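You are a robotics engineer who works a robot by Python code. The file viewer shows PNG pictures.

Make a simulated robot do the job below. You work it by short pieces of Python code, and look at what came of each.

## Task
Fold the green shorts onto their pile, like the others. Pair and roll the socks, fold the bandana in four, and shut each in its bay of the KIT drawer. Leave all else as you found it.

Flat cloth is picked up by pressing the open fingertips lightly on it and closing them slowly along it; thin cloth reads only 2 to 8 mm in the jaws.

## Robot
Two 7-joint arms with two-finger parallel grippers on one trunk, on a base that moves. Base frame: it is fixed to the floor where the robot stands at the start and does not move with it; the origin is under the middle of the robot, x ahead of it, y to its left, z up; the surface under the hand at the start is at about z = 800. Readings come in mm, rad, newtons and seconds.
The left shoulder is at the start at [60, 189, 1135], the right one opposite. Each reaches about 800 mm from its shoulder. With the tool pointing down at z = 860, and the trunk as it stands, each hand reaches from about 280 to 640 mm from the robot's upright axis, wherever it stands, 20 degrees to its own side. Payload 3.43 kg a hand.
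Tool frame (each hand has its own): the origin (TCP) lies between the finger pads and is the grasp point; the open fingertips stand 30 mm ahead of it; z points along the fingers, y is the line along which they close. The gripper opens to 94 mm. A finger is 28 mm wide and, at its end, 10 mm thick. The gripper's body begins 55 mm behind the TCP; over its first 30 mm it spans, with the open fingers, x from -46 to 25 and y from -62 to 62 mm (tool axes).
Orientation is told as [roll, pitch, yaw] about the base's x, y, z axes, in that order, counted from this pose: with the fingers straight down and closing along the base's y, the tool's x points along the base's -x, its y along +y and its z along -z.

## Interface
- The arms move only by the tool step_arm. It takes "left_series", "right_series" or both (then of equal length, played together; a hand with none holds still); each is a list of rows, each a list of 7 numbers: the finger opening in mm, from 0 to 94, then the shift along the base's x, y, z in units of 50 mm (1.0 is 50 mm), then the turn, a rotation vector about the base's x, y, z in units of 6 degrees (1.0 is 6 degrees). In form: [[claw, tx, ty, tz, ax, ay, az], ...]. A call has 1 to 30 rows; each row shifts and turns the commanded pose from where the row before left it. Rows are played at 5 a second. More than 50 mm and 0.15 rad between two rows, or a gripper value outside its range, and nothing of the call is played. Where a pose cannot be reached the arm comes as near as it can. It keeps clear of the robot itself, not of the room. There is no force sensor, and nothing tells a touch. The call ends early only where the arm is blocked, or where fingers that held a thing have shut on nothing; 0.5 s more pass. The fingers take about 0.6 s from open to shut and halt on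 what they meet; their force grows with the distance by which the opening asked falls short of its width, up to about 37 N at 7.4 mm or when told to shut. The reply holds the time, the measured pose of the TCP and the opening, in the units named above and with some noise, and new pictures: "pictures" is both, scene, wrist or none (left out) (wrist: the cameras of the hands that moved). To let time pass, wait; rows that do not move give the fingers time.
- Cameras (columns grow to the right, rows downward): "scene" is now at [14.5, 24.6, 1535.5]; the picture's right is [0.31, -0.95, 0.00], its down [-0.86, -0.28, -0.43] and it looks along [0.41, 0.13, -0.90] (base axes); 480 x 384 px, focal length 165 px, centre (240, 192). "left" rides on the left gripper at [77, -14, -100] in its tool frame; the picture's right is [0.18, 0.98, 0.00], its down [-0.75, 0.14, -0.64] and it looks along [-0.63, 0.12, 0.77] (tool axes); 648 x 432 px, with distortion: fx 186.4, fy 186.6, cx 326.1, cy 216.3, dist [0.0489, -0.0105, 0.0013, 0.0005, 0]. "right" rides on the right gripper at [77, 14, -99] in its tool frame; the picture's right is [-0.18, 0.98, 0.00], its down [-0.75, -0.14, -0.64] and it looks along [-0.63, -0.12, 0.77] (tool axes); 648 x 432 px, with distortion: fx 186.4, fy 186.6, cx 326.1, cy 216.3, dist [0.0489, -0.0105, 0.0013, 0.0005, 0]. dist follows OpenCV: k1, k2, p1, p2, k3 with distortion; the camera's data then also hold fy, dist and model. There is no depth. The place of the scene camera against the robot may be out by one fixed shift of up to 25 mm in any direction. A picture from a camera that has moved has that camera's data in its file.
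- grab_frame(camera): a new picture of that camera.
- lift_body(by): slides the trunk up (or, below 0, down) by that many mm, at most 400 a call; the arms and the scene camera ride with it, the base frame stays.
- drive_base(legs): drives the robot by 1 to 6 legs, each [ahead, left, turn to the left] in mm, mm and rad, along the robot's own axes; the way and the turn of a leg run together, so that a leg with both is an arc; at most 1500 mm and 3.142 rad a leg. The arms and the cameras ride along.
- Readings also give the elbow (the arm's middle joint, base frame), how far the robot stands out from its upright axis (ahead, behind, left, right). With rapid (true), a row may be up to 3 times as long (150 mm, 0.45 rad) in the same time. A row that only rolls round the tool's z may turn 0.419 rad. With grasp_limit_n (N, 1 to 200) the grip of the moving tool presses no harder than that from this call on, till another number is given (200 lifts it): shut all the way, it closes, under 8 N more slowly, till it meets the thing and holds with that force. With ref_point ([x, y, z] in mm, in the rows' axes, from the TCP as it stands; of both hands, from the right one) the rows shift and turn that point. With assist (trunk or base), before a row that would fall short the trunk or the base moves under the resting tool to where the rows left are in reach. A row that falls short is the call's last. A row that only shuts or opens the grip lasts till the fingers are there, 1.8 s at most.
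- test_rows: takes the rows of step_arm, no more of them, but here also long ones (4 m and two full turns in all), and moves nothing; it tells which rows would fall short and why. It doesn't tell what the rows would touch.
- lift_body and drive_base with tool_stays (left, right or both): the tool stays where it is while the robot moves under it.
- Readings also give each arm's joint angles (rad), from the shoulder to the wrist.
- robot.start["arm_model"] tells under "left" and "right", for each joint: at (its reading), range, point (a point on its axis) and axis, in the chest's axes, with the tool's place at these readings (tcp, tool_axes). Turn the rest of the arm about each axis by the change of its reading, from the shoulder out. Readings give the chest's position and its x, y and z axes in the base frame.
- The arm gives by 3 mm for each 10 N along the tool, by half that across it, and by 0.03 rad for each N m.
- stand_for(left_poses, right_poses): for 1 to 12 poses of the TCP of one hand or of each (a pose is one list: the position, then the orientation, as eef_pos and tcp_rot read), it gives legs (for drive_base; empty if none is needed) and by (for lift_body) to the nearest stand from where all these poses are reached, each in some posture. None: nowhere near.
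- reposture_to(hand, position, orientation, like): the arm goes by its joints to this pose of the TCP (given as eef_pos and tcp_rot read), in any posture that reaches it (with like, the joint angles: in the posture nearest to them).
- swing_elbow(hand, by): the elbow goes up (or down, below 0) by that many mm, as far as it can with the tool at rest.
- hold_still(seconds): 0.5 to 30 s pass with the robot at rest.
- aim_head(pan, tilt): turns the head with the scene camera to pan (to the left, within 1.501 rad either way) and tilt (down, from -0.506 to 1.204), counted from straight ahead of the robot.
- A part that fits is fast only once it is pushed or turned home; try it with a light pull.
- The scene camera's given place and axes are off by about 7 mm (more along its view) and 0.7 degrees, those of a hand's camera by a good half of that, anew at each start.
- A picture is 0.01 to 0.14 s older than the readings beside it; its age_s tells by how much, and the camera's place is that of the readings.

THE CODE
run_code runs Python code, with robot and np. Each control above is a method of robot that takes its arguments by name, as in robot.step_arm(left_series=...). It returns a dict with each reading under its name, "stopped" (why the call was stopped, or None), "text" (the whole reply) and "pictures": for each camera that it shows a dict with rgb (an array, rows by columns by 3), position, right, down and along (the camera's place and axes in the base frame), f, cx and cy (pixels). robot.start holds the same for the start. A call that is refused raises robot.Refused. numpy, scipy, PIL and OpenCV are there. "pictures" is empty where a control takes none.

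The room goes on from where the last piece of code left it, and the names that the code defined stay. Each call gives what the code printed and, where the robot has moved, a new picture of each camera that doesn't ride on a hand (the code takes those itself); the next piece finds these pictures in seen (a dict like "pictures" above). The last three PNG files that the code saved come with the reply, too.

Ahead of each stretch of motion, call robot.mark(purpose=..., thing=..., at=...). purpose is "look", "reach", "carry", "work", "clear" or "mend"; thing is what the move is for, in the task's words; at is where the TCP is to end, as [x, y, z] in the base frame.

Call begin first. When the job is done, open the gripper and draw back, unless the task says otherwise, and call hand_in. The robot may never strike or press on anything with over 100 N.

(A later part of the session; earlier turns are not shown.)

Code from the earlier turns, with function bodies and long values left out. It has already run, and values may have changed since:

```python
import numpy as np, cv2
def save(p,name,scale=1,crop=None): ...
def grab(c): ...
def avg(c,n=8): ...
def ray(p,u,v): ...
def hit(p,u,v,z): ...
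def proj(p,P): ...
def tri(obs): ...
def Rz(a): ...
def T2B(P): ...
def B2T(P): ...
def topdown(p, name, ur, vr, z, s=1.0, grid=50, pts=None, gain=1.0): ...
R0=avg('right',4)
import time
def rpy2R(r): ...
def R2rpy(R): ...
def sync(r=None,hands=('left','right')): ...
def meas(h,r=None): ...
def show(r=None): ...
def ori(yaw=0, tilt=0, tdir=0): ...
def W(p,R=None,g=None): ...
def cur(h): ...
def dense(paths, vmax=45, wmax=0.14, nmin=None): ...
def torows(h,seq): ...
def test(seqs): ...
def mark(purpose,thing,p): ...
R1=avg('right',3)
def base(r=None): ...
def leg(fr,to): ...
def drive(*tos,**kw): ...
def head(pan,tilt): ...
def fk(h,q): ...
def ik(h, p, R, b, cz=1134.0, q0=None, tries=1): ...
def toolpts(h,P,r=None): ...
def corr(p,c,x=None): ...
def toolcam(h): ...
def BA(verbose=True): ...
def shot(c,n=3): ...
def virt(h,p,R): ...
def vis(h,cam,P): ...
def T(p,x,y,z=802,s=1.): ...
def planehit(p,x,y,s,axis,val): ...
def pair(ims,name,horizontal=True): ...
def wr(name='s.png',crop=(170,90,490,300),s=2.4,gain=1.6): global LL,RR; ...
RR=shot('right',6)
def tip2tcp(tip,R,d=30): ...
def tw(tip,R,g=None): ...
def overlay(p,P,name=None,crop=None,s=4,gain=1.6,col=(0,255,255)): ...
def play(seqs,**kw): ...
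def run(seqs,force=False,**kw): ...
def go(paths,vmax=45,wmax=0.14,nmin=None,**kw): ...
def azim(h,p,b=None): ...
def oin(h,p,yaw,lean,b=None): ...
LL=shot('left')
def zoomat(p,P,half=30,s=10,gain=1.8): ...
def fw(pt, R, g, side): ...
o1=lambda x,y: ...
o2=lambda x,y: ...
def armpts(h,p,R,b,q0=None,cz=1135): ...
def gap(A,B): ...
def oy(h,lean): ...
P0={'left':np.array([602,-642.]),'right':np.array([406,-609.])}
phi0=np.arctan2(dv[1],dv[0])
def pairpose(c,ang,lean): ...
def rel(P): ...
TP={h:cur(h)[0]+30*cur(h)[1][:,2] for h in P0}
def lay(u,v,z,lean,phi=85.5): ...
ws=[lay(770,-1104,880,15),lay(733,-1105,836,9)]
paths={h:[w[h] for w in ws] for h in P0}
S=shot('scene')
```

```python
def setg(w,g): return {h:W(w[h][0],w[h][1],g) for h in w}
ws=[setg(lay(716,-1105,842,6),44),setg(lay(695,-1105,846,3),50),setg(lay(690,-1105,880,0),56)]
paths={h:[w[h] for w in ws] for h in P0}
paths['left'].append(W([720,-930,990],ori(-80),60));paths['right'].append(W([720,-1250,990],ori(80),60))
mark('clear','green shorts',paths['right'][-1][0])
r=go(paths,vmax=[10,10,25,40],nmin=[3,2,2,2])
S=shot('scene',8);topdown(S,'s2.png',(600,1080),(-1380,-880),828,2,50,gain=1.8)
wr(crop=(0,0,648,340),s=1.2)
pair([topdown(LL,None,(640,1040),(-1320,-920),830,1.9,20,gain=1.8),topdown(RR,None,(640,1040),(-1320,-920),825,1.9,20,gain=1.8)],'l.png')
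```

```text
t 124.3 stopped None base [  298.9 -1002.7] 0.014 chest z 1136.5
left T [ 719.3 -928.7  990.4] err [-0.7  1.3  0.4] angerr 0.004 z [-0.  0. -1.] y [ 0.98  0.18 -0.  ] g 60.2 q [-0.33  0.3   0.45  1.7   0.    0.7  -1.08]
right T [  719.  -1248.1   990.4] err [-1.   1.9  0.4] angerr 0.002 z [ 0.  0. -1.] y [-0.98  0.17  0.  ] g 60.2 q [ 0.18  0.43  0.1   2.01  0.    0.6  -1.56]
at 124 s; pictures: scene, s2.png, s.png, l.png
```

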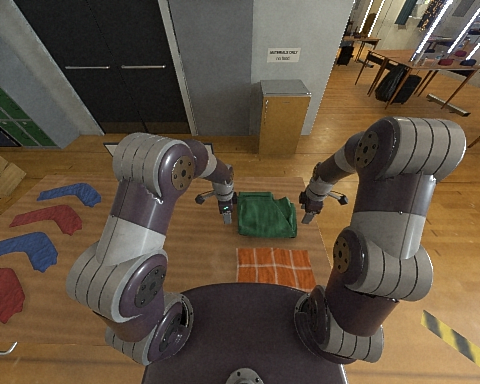

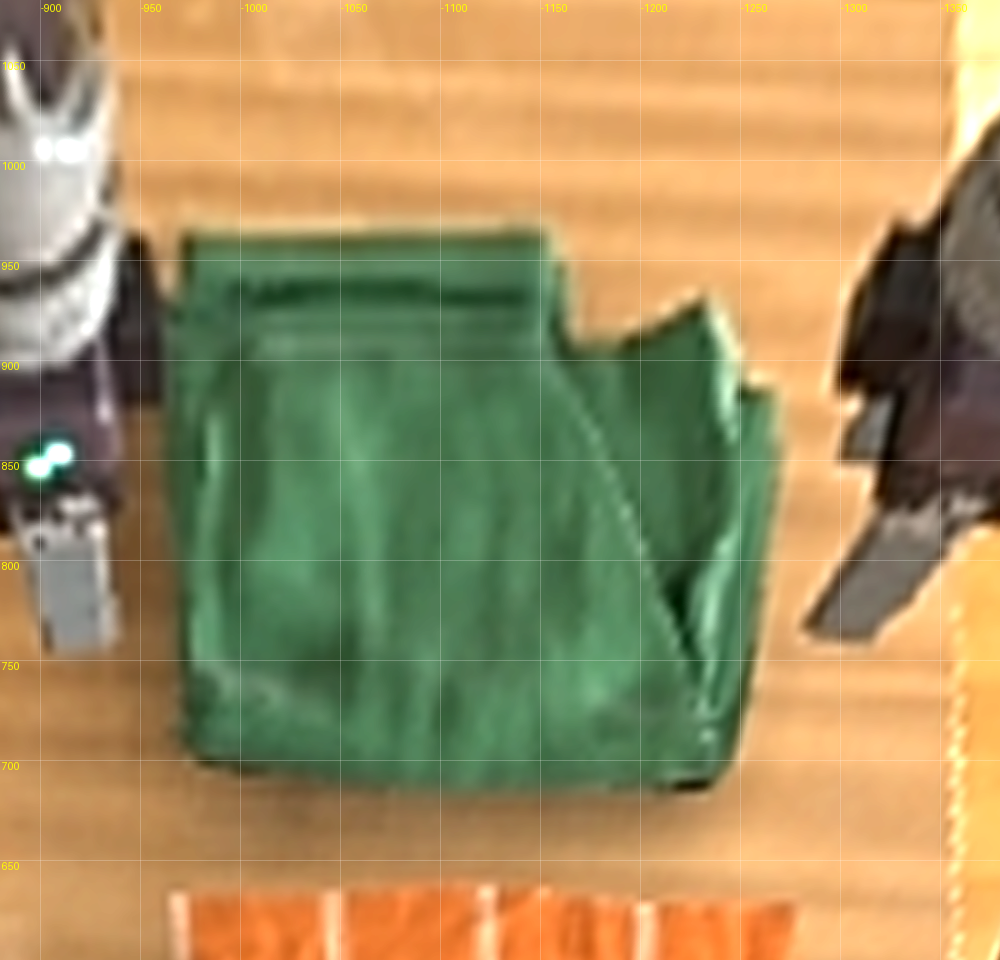

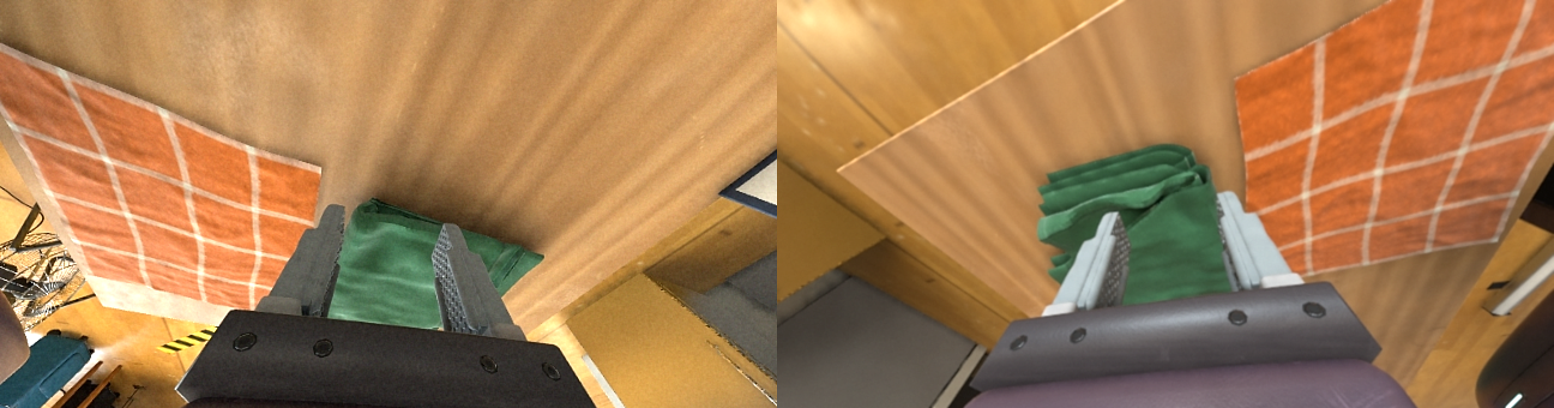

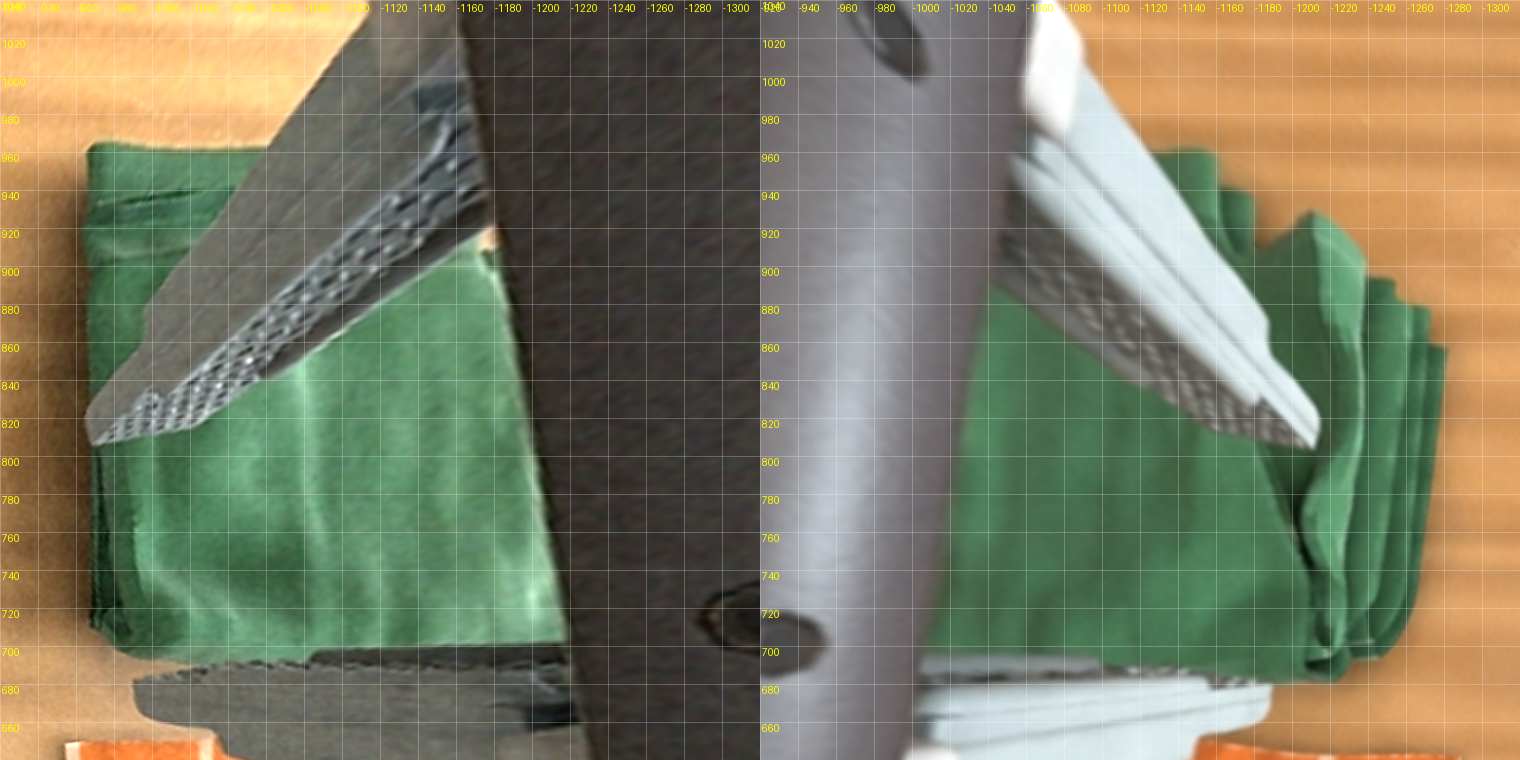

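```python
Rr=ori(90)
mark('work','green shorts',[880,-1255,852])
r=go({'right':[tw([875,-1200,885],Rr,36),tw([880,-1198,829],Rr,36),tw([880,-1228,825],Rr,36),tw([880,-1252,819],Rr,36)]},vmax=[45,20,10,8])
RR=shot('right');overlay(RR,None,'r.png',(140,40,520,320),2.5)
mark('clear','green shorts',[720,-1250,970])
r=go({'right':[tw([880,-1258,860],Rr,40),W([730,-1250,975],ori(75),60)]},vmax=[25,45])
S=shot('scene',8);topdown(S,'s2.png',(600,1080),(-1380,-880),828,2,50,gain=1.8)
RR=shot('right');overlay(RR,None,'s3.png',(140,40,520,320),2.5)
```

```text
t 127.7 stopped None base [  298.9 -1002.7] 0.014 chest z 1136.6
left T [ 719.3 -927.9  990.6] err [-0.7  2.1  0.6] angerr 0.003 z [-0. -0. -1.] y [ 0.98  0.18 -0.  ] g 60.2 q [-0.33  0.29  0.45  1.7   0.    0.7  -1.08]
right T [  878.6 -1248.9   850.5] err [-1.4  3.1  1.5] angerr 0.006 z [ 0.  0. -1.] y [-1.  0. -0.] g 35.9 q [ 0.14  1.15  0.03  1.2   0.01  0.76 -1.69]
t 130.1 stopped None base [  298.9 -1002.7] 0.014 chest z 1136.6
left T [ 719.4 -928.4  990.6] err [-0.6  1.6  0.6] angerr 0.004 z [-0.  0. -1.] y [ 0.98  0.18 -0.  ] g 60.2 q [-0.33  0.3   0.45  1.7   0.    0.7  -1.08]
right T [  727.3 -1248.1   976. ] err [-2.7  1.9  1. ] angerr 0.005 z [-0.  0. -1.] y [-0.97  0.26  0.  ] g 59.9 q [ 0.18  0.44  0.18  1.94  0.    0.58 -1.48]
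at 130 s; pictures: scene, r.png, s2.png, s3.png
```

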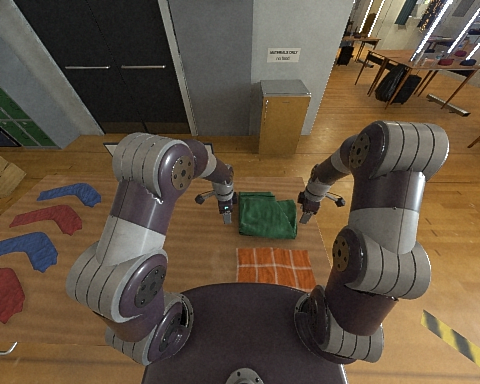

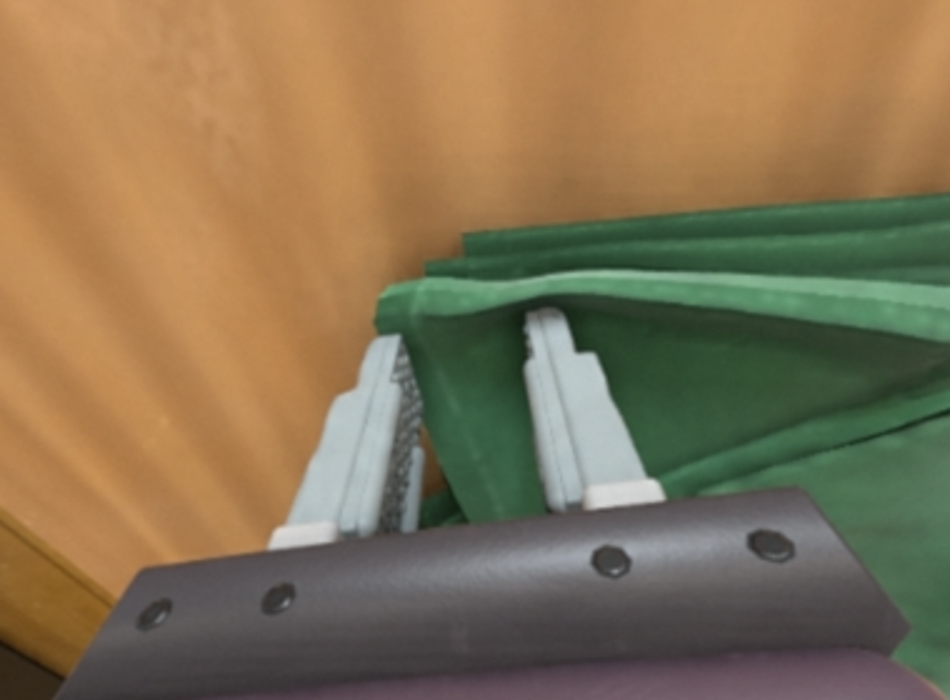

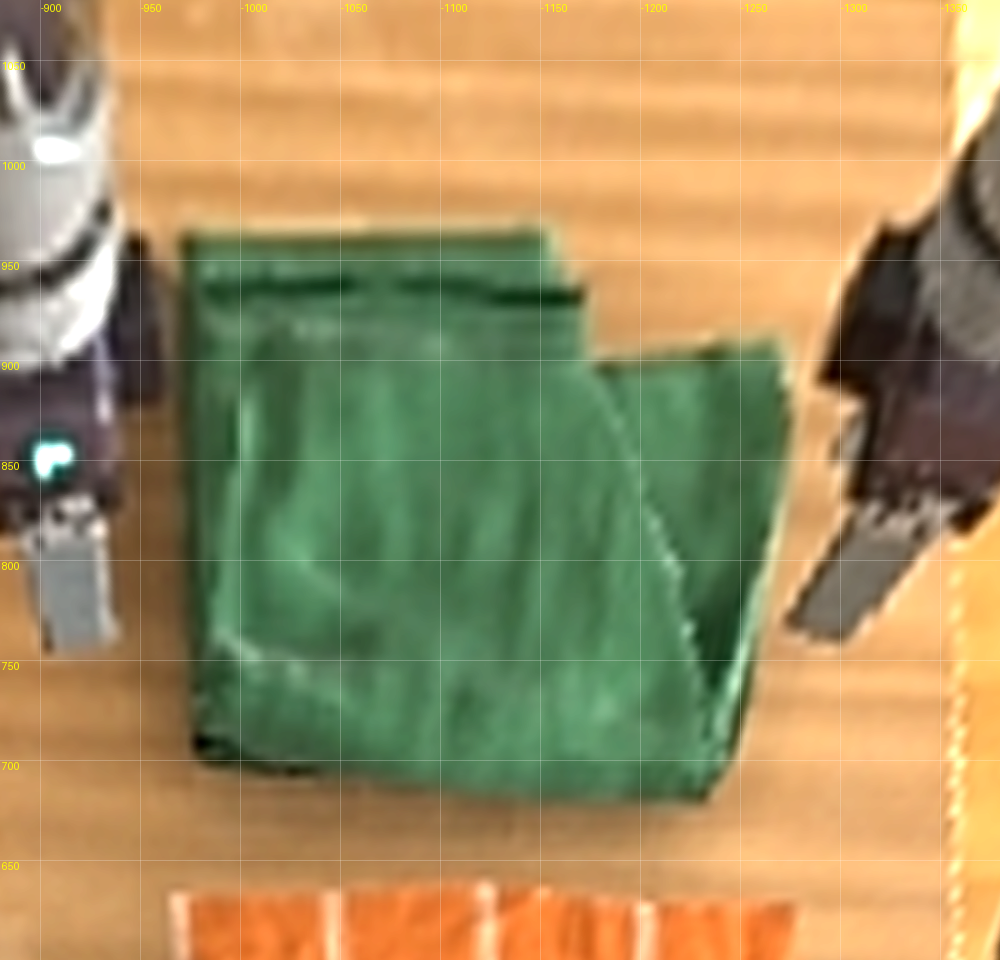

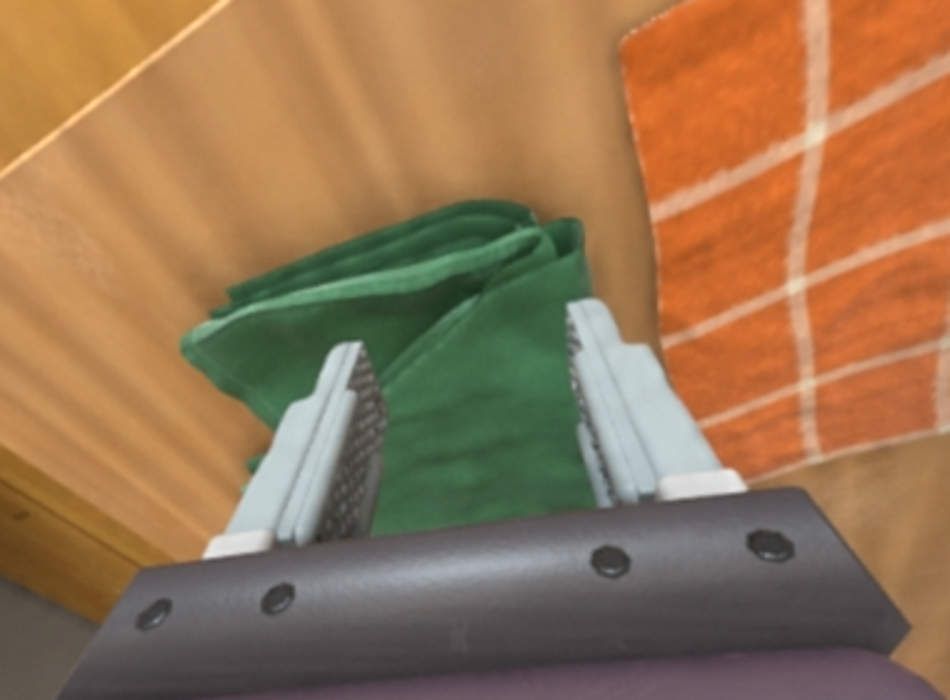

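```python
R0c=corr(R0,'right');R1c=corr(R1,'right')
print('left leg foot',T(R0c,897,17,0,2),T(R0c,912,15,0,2))
X,e=tri([(R0c,708/2,227/2),(R1c,1162/2,24/2)]);print('handle foot',B2T(X).round(1),e)
zh=X[2]
print('handle',[T(R0c,*xy,zh,2) for xy in [(688,160),(800,60),(930,70)]])
mark('reach','socks',[905,-140,975])
r=drive((305,-40,0))
S=shot('scene',8);topdown(S,'s2.png',(300,1150),(-350,400),802,1.4,50,gain=1.6)
```

```text
left leg foot [368.3 281.6   0. ] [379.4 302.3   0. ]
handle foot [ 310.9 -113.8  679. ] [array([0.2, 0.8]), array([ 0.1, -0.8])]
handle [array([ 275.3, -108.2,  679. ]), array([271.6, -45.3, 679. ]), array([309.3,   5.1, 679. ])]
t 135.2 stopped None base [291.5 -49.7] 0.031 chest z 1136.5
left T [709.2  26.1 990.5] err [0. 0. 0.] angerr 0.0 z [-0.  0. -1.] y [ 0.98  0.19 -0.  ] g 60.2 q [-0.33  0.3   0.45  1.7   0.    0.7  -1.08]
right T [ 720.6 -293.7  975.9] err [0. 0. 0.] angerr 0.0 z [-0.  0. -1.] y [-0.97  0.25  0.  ] g 59.9 q [ 0.18  0.44  0.18  1.94  0.    0.59 -1.48]
at 135 s; pictures: scene, s2.png
```

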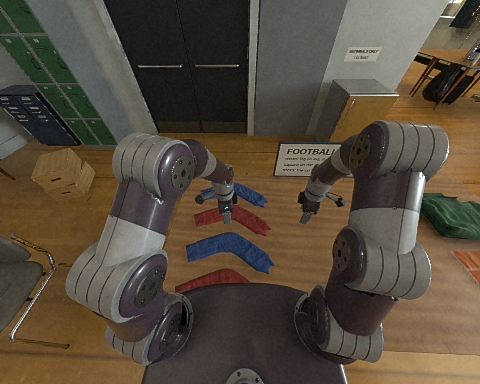

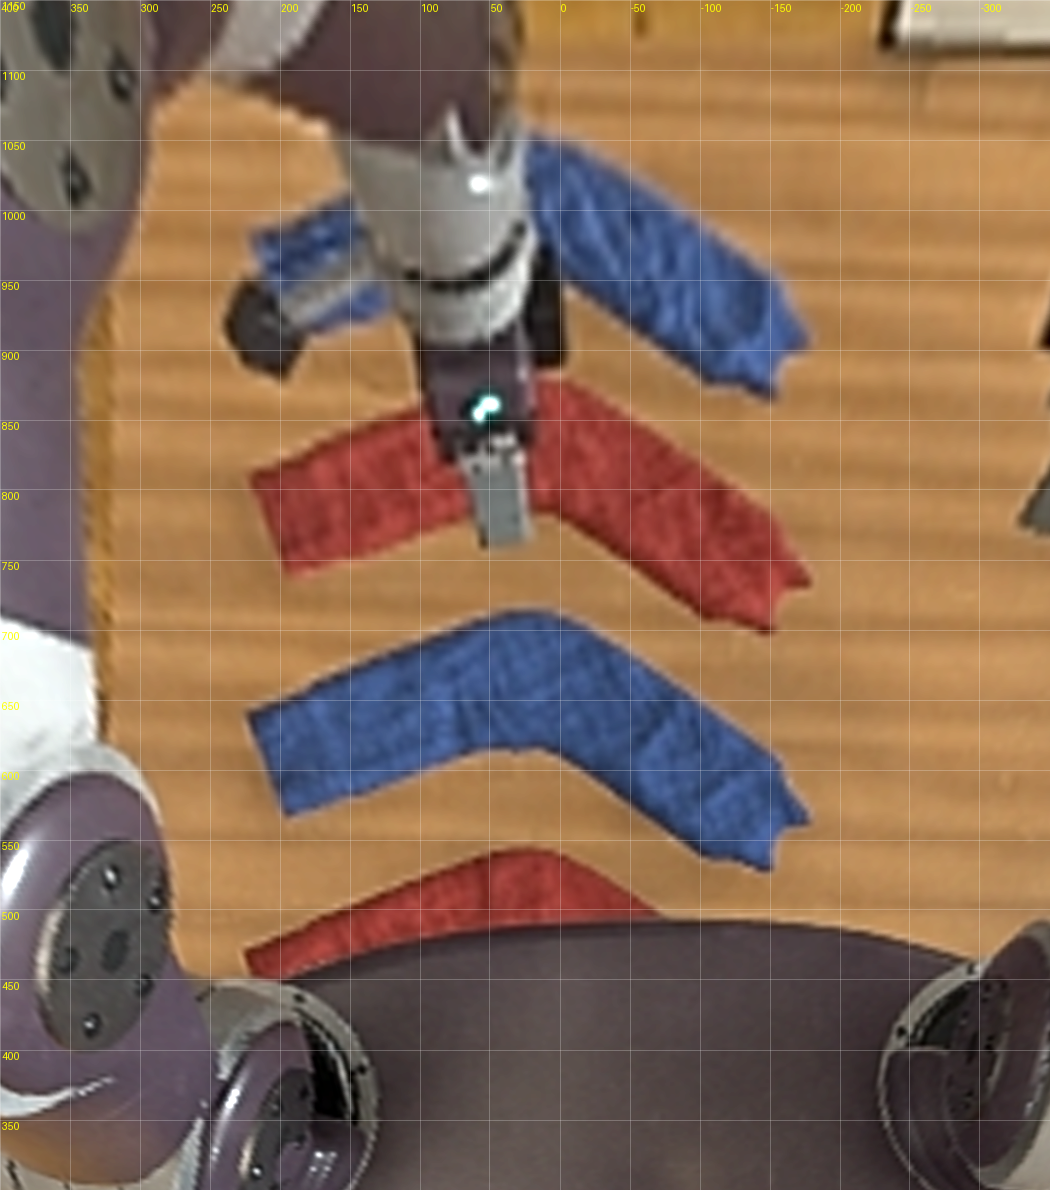

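```python
PC=np.array([958,170.]);PT=np.array([912,-124.])
for l in (6,9,12,15,18):
    Rl=ori(21,l,21);e,q=ik('left',tip2tcp([*PC,803],Rl),Rl,base(),1136.5);Rr=ori(-34,l,-34);e2,q2=ik('right',tip2tcp([*PT,797],Rr),Rr,base(),1136.5);print(l,round(e,1),q.round(2),round(e2,1),q2.round(2))
Rl=ori(21,12,21);Rr=ori(-34,7,-34)
paths={'left':[tw([*(PC-[12,0]),850],Rl,44)],'right':[tw([*(PT-[12,0]),845],Rr,44)]}
mark('reach','far blue sock',tip2tcp([*PT,797],Rr))
r=go(paths)
wr(crop=(0,0,648,340),s=1.2)
pair([topdown(LL,None,(820,1080),(20,280),803,2.8,20,pts=[PC],gain=1.6),topdown(RR,None,(800,1060),(-240,20),798,2.8,20,pts=[PT],gain=1.6)],'l.png')
```

```text
6 10.9 [ 0.01  1.59 -0.22  0.68 -0.04  0.94  0.35] 0.0 [-0.2   1.37 -0.04  0.91 -0.11  0.83  0.9 ]
9 2.0 [-0.    1.6  -0.21  0.66 -0.06  0.94  0.37] 0.0 [-0.22  1.33 -0.01  0.97 -0.17  0.76  0.96]
12 0.0 [-0.01  1.43  0.03  0.65 -0.09  0.84  0.4 ] 0.0 [-0.24  1.29  0.04  1.01 -0.25  0.69  1.04]
15 0.0 [-0.02  1.34  0.11  0.73 -0.13  0.72  0.44] 0.0 [-0.25  1.31 -0.06  1.13  2.79 -0.62 -1.99]
18 0.0 [-0.02  1.27  0.19  0.79 -0.19  0.61  0.5 ] 0.0 [-0.27  1.29 -0.05  1.18  2.68 -0.58 -1.88]
t 139.5 stopped None base [291.6 -49.7] 0.031 chest z 1136.4
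left T [940.8 168.7 880.2] err [0.7 0.9 0.9] angerr 0.003 z [ 0.19  0.08 -0.98] y [-0.36  0.93  0.  ] g 44.3 q [-0.01  1.15  0.19  0.82 -0.1   0.78  0.41]
right T [ 898.3 -121.7  874.5] err [ 1.3  0.3 -0.3] angerr 0.004 z [ 0.1  -0.07 -0.99] y [ 0.56  0.83 -0.  ] g 45.1 q [-0.22  1.15  0.04  1.08 -0.13  0.79  0.92]
at 140 s; pictures: scene, s.png, l.png
```

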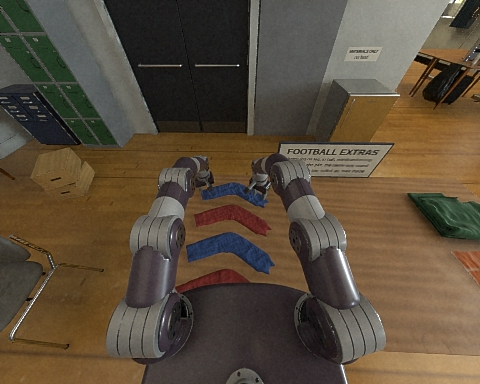

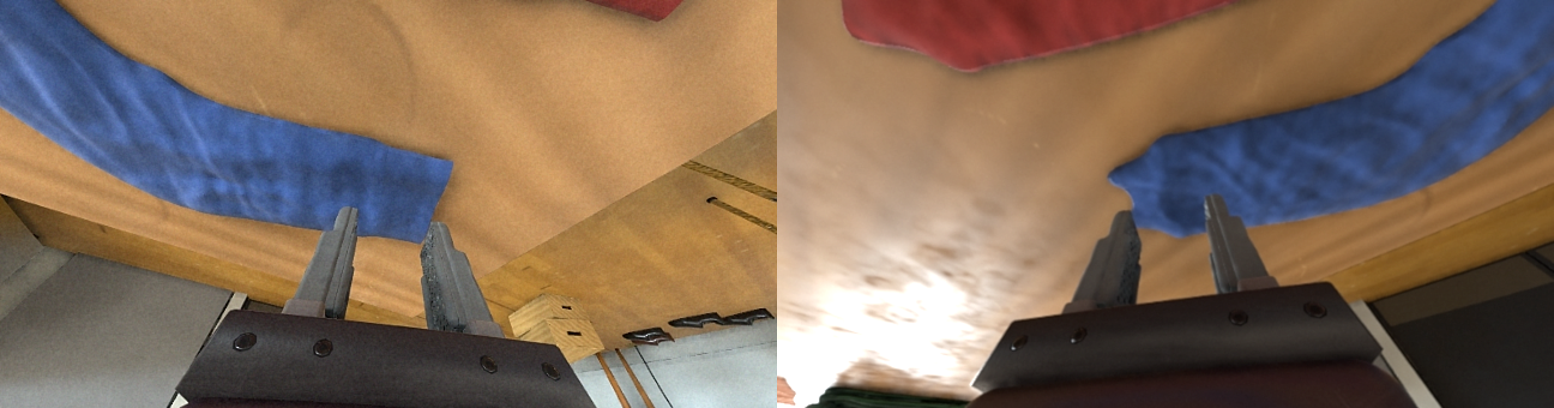

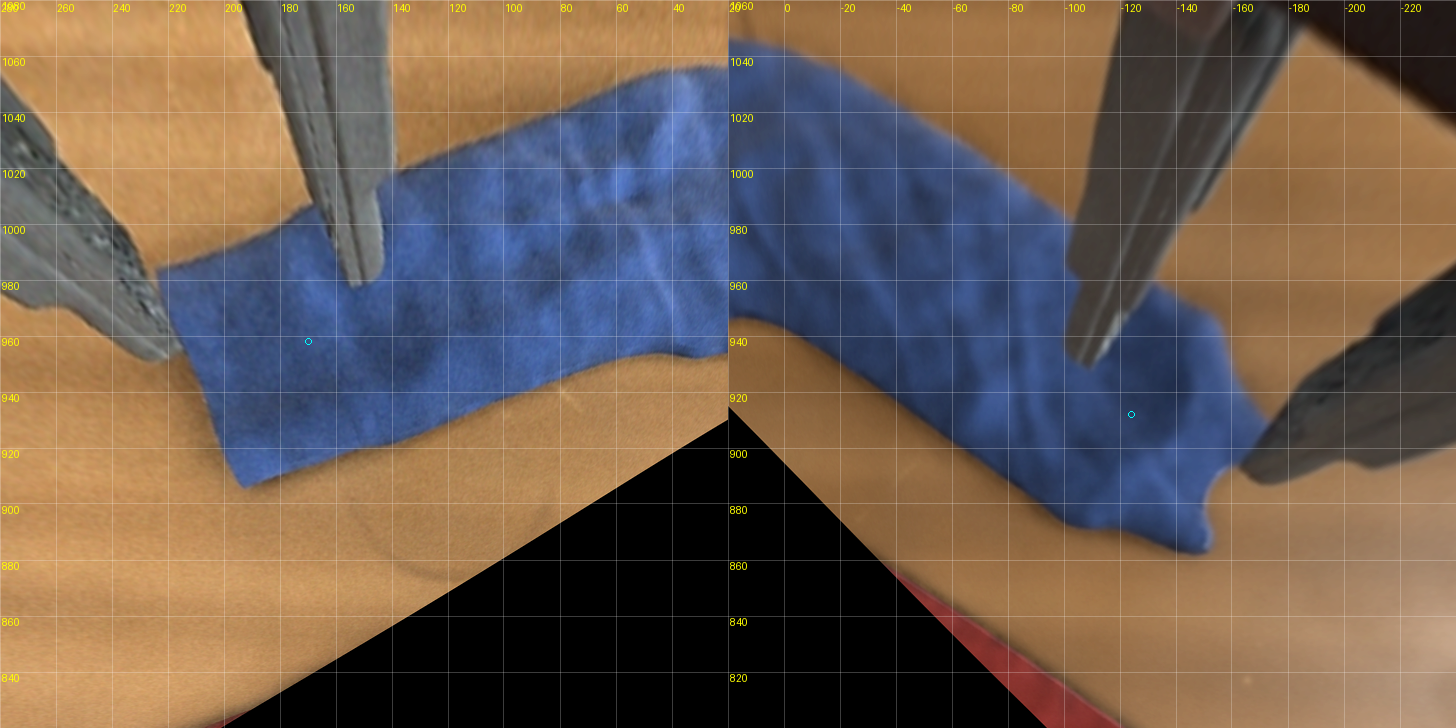

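```python
PC=np.array([964,171.]);PT=np.array([914,-123.])
r=go({'left':[tw([*PC,816],Rl),tw([*PC,804.5],Rl)],'right':[tw([*PT,809],Rr),tw([*PT,797],Rr)]},vmax=[20,6])
wr()
```

```text
t 140.9 stopped None base [291.4 -49.8] 0.031 chest z 1136.7
left T [959.1 169.3 837. ] err [0.9 0.5 3.2] angerr 0.004 z [ 0.2   0.08 -0.98] y [-0.36  0.93 -0.  ] g 44.3 q [-0.    1.42  0.08  0.58 -0.09  0.87  0.4 ]
right T [ 912.6 -120.9  828.5] err [1.6 0.1 1.7] angerr 0.002 z [ 0.1  -0.07 -0.99] y [ 0.56  0.83 -0.  ] g 42.1 q [-0.21  1.34  0.01  0.9  -0.13  0.81  0.92]
at 141 s; pictures: scene, s.png
```

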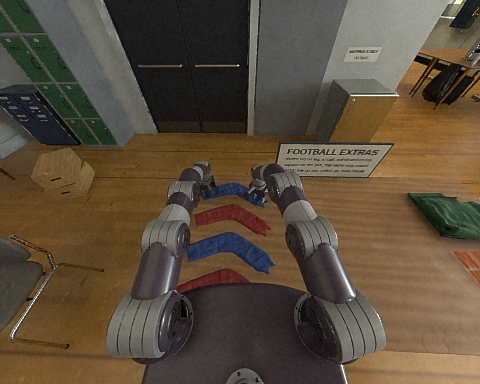

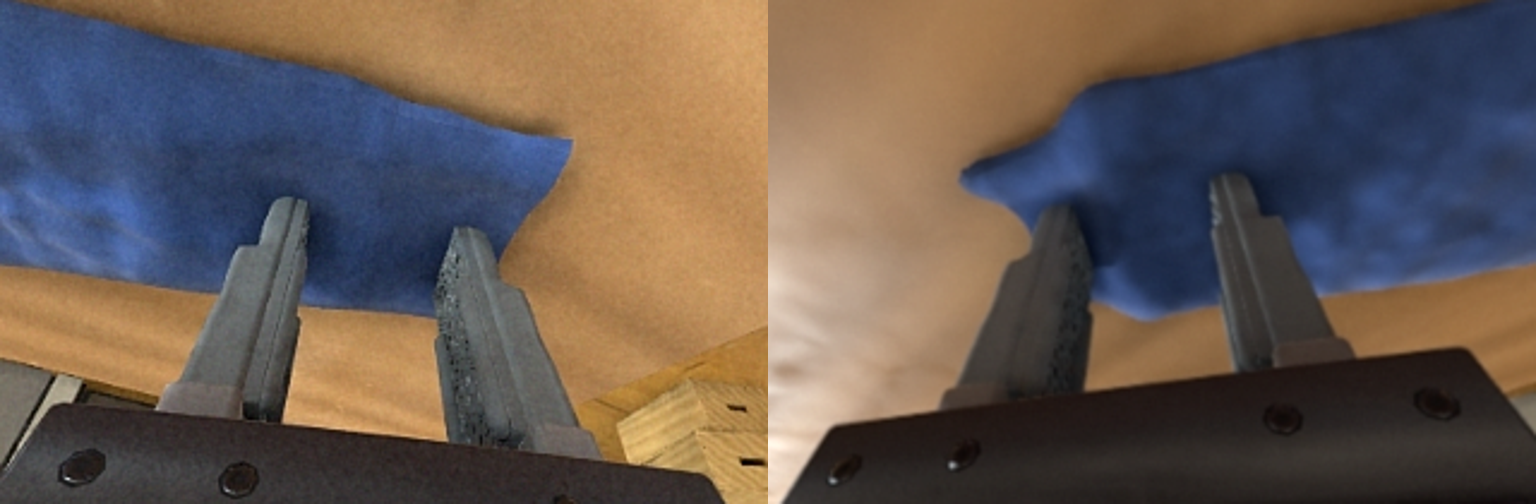

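```python
dc=np.array([0.358,-0.934]);dt=np.array([0.559,0.829])
mark('work','far blue sock',tip2tcp([*(PT+dt*17),797],Rr))
r=go({'left':[tw([*(PC+dc*17),805.5],Rl,0)]*2,'right':[tw([*(PT+dt*17),796.5],Rr,0)]*2},nmin=[8,2])
wr('s2.png')
PC2=PC+dc*17;PT2=PT+dt*17
mark('carry','far blue sock',[*(PT2-[60,0]),900])
r=go({'left':[tw([*(PC2-[5,0]),835],Rl),tw([*(PC2-[40,0]),885],Rl)],'right':[tw([*(PT2-[5,0]),829],Rr),tw([*(PT2-[40,0]),879],Rr)]},vmax=25)
wr(crop=(0,0,648,340),s=1.2)
```

```text
t 143.0 stopped None base [291.4 -49.8] 0.031 chest z 1136.6
left T [965.7 152.8 837.1] err [ 1.4 -0.1  2.3] angerr 0.006 z [ 0.2   0.08 -0.98] y [-0.36  0.93  0.  ] g 4.3 q [-0.04  1.49  0.02  0.51 -0.1   0.92  0.43]
right T [ 922.1 -107.4  828.4] err [ 1.6 -0.5  2.1] angerr 0.004 z [ 0.1  -0.07 -0.99] y [0.56 0.83 0.  ] g 3.2 q [-0.23  1.42 -0.04  0.79 -0.11  0.9   0.92]
t 144.6 stopped None base [291.6 -49.7] 0.031 chest z 1136.5
left T [925.5 152.7 914.9] err [ 1.2 -0.2  0.6] angerr 0.004 z [ 0.2   0.08 -0.98] y [-0.36  0.93  0.  ] g 4.3 q [-0.04  0.99  0.25  0.94 -0.11  0.76  0.45]
right T [ 882.6 -106.8  907.9] err [ 2.1  0.1 -0.9] angerr 0.006 z [ 0.1  -0.07 -0.99] y [ 0.56  0.83 -0.  ] g 3.2 q [-0.25  1.03  0.06  1.17 -0.13  0.8   0.96]
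at 145 s; pictures: scene, s2.png, s.png
```

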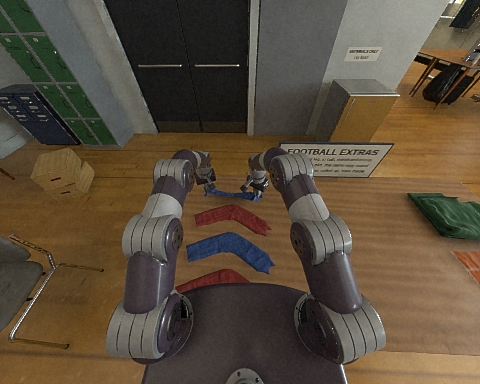

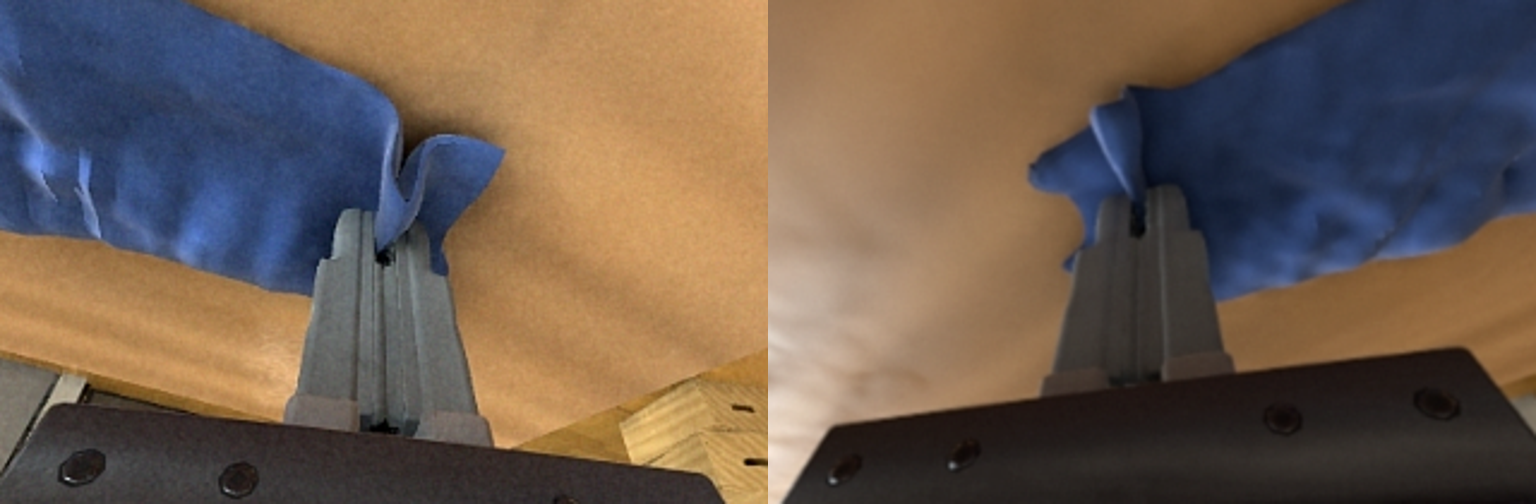

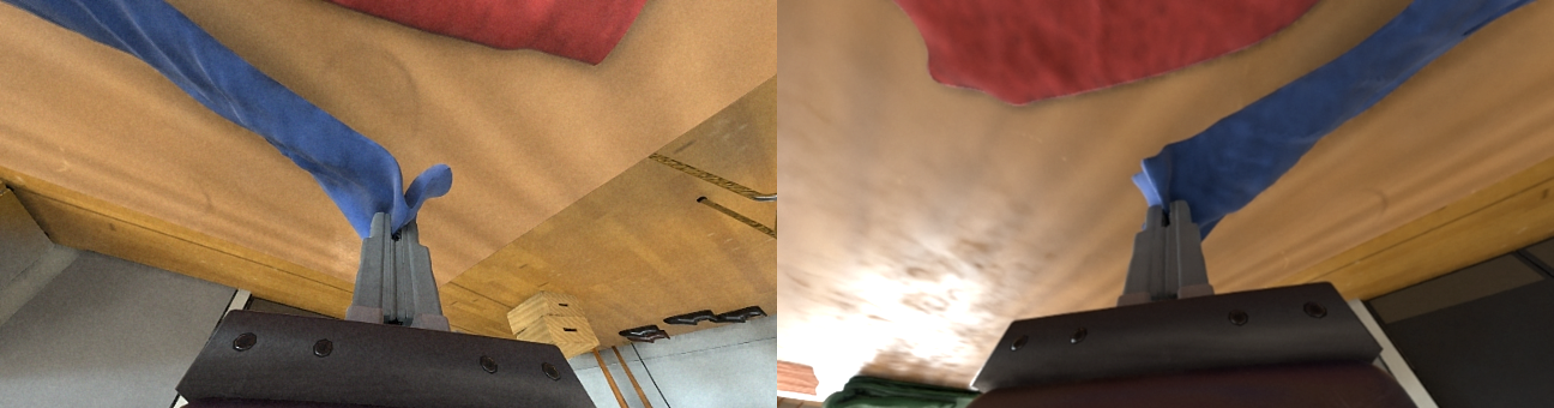

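```python
Rl=ori(21,6,21);Rr=ori(-34,3,-34)
mark('carry','far blue sock',[*(PT2-[339,0]),835])
r=go({'left':[tw([*(PC2-[130,0]),935],Rl)],'right':[tw([*(PT2-[130,0]),929],Rr)]},vmax=35)
r=drive((190,-45,0))
S=shot('scene',6);topdown(S,'s2.png',(300,1000),(-350,400),802,1.4,50,gain=1.6)
wr(crop=(0,0,648,340),s=1.2)
pair([topdown(LL,None,(500,760),(0,260),803,2.8,20,gain=1.6),topdown(RR,None,(500,760),(-220,40),798,2.8,20,gain=1.6)],'l.png')
```

```text
t 146.7 stopped None base [291.4 -49.8] 0.031 chest z 1136.6
left T [836.9 154.4 966.3] err [-0.3  0.4  1.5] angerr 0.002 z [ 0.1   0.04 -0.99] y [-0.36  0.93  0.  ] g 4.3 q [-0.02  0.62  0.37  1.31 -0.05  0.75  0.39]
right T [ 792.8 -107.7  958.9] err [ 0.6  0.3 -0.1] angerr 0.004 z [ 0.05 -0.03 -1.  ] y [0.56 0.83 0.  ] g 3.2 q [-0.28  0.66  0.17  1.57 -0.06  0.7   0.95]
t 148.5 stopped None base [190.7 -43.9] 0.002 chest z 1136.5
left T [742.4 142.8 965.9] err [0. 0. 0.] angerr 0.0 z [ 0.1   0.03 -0.99] y [-0.33  0.94  0.  ] g 4.3 q [-0.02  0.62  0.37  1.31 -0.05  0.75  0.39]
right T [ 690.  -117.8  958.5] err [0. 0. 0.] angerr 0.0 z [ 0.04 -0.03 -1.  ] y [ 0.59  0.81 -0.  ] g 3.2 q [-0.28  0.67  0.17  1.57 -0.06  0.71  0.94]
at 149 s; pictures: scene, s2.png, s.png, l.png
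```

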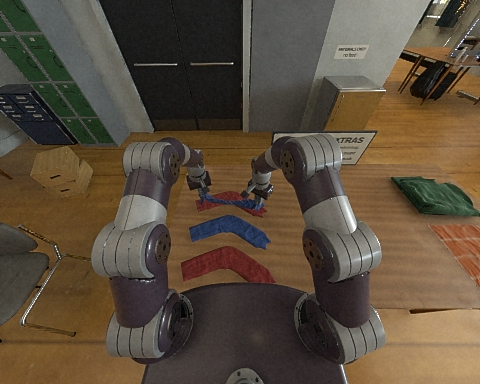

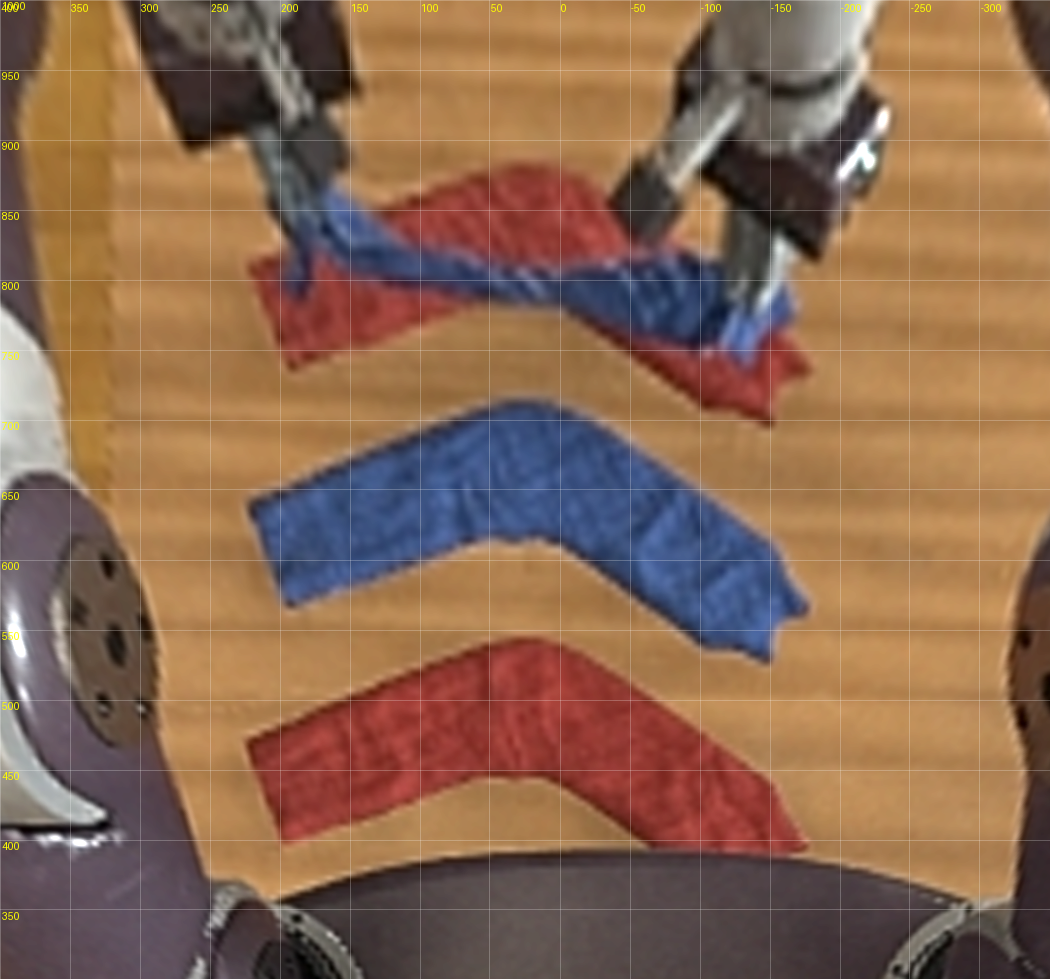

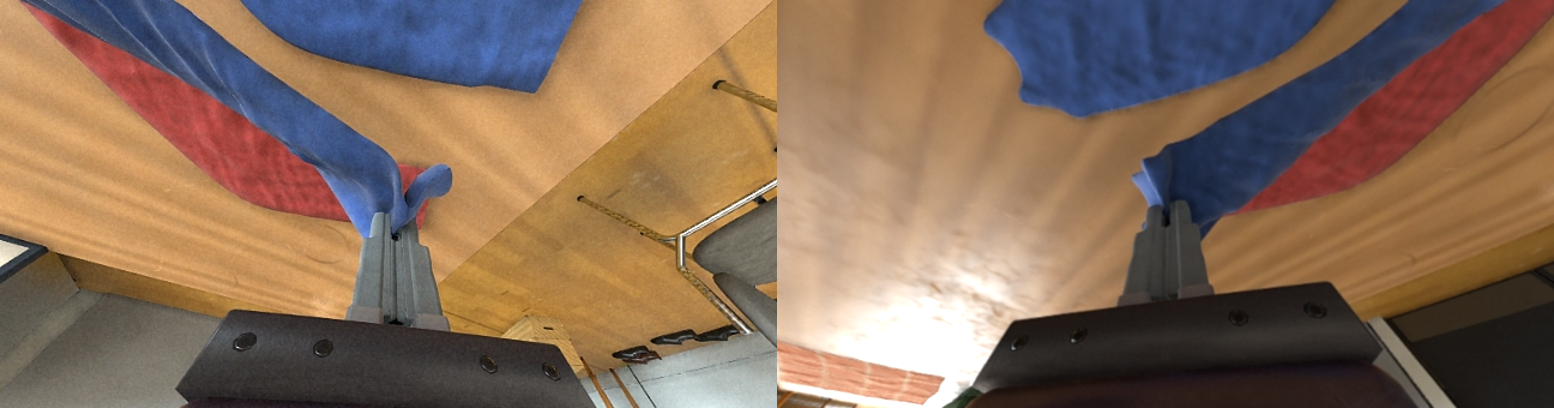

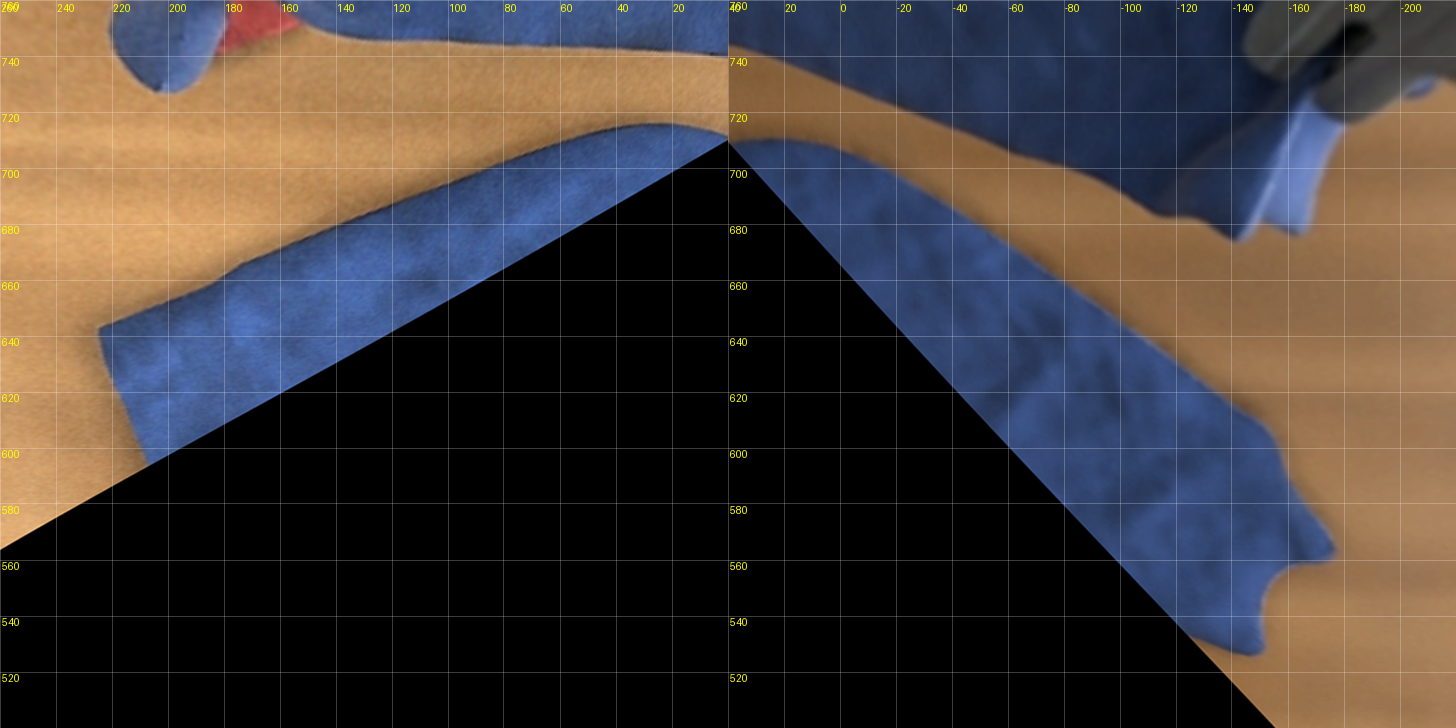

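```python
FL=np.array([629,156.]);FR=np.array([587.5,-108.])
Rl=ori(21,0,21);Rr=ori(-34,0,-34)
paths={'left':[tw([*(FL+[100,3]),912],Rl),tw([*(FL+[32,9]),843],Rl)],'right':[tw([*(FR+[100,-3]),906],Rr),tw([*(FR+[28,-9]),837],Rr)]}
r=go(paths,vmax=[20,16])
S=shot('scene',6);topdown(S,'s2.png',(450,900),(-300,330),804,2,50,gain=1.6)
wr(crop=(0,0,648,340),s=1.2)
```

```text
t 151.6 stopped None base [190.8 -43.9] 0.002 chest z 1136.5
left T [661.6 164.9 872.2] err [ 0.6 -0.1 -0.8] angerr 0.004 z [ 0.  0. -1.] y [-0.36  0.93  0.  ] g 4.3 q [ 0.05  0.61  0.55  1.49 -0.    0.49  0.32]
right T [ 616.  -116.8  866.9] err [ 0.5  0.2 -0.1] angerr 0.004 z [ 0.  0. -1.] y [0.56 0.83 0.  ] g 3.2 q [-0.31  0.67  0.35  1.75  0.    0.36  0.9 ]
at 152 s; pictures: scene, s2.png, s.png
```

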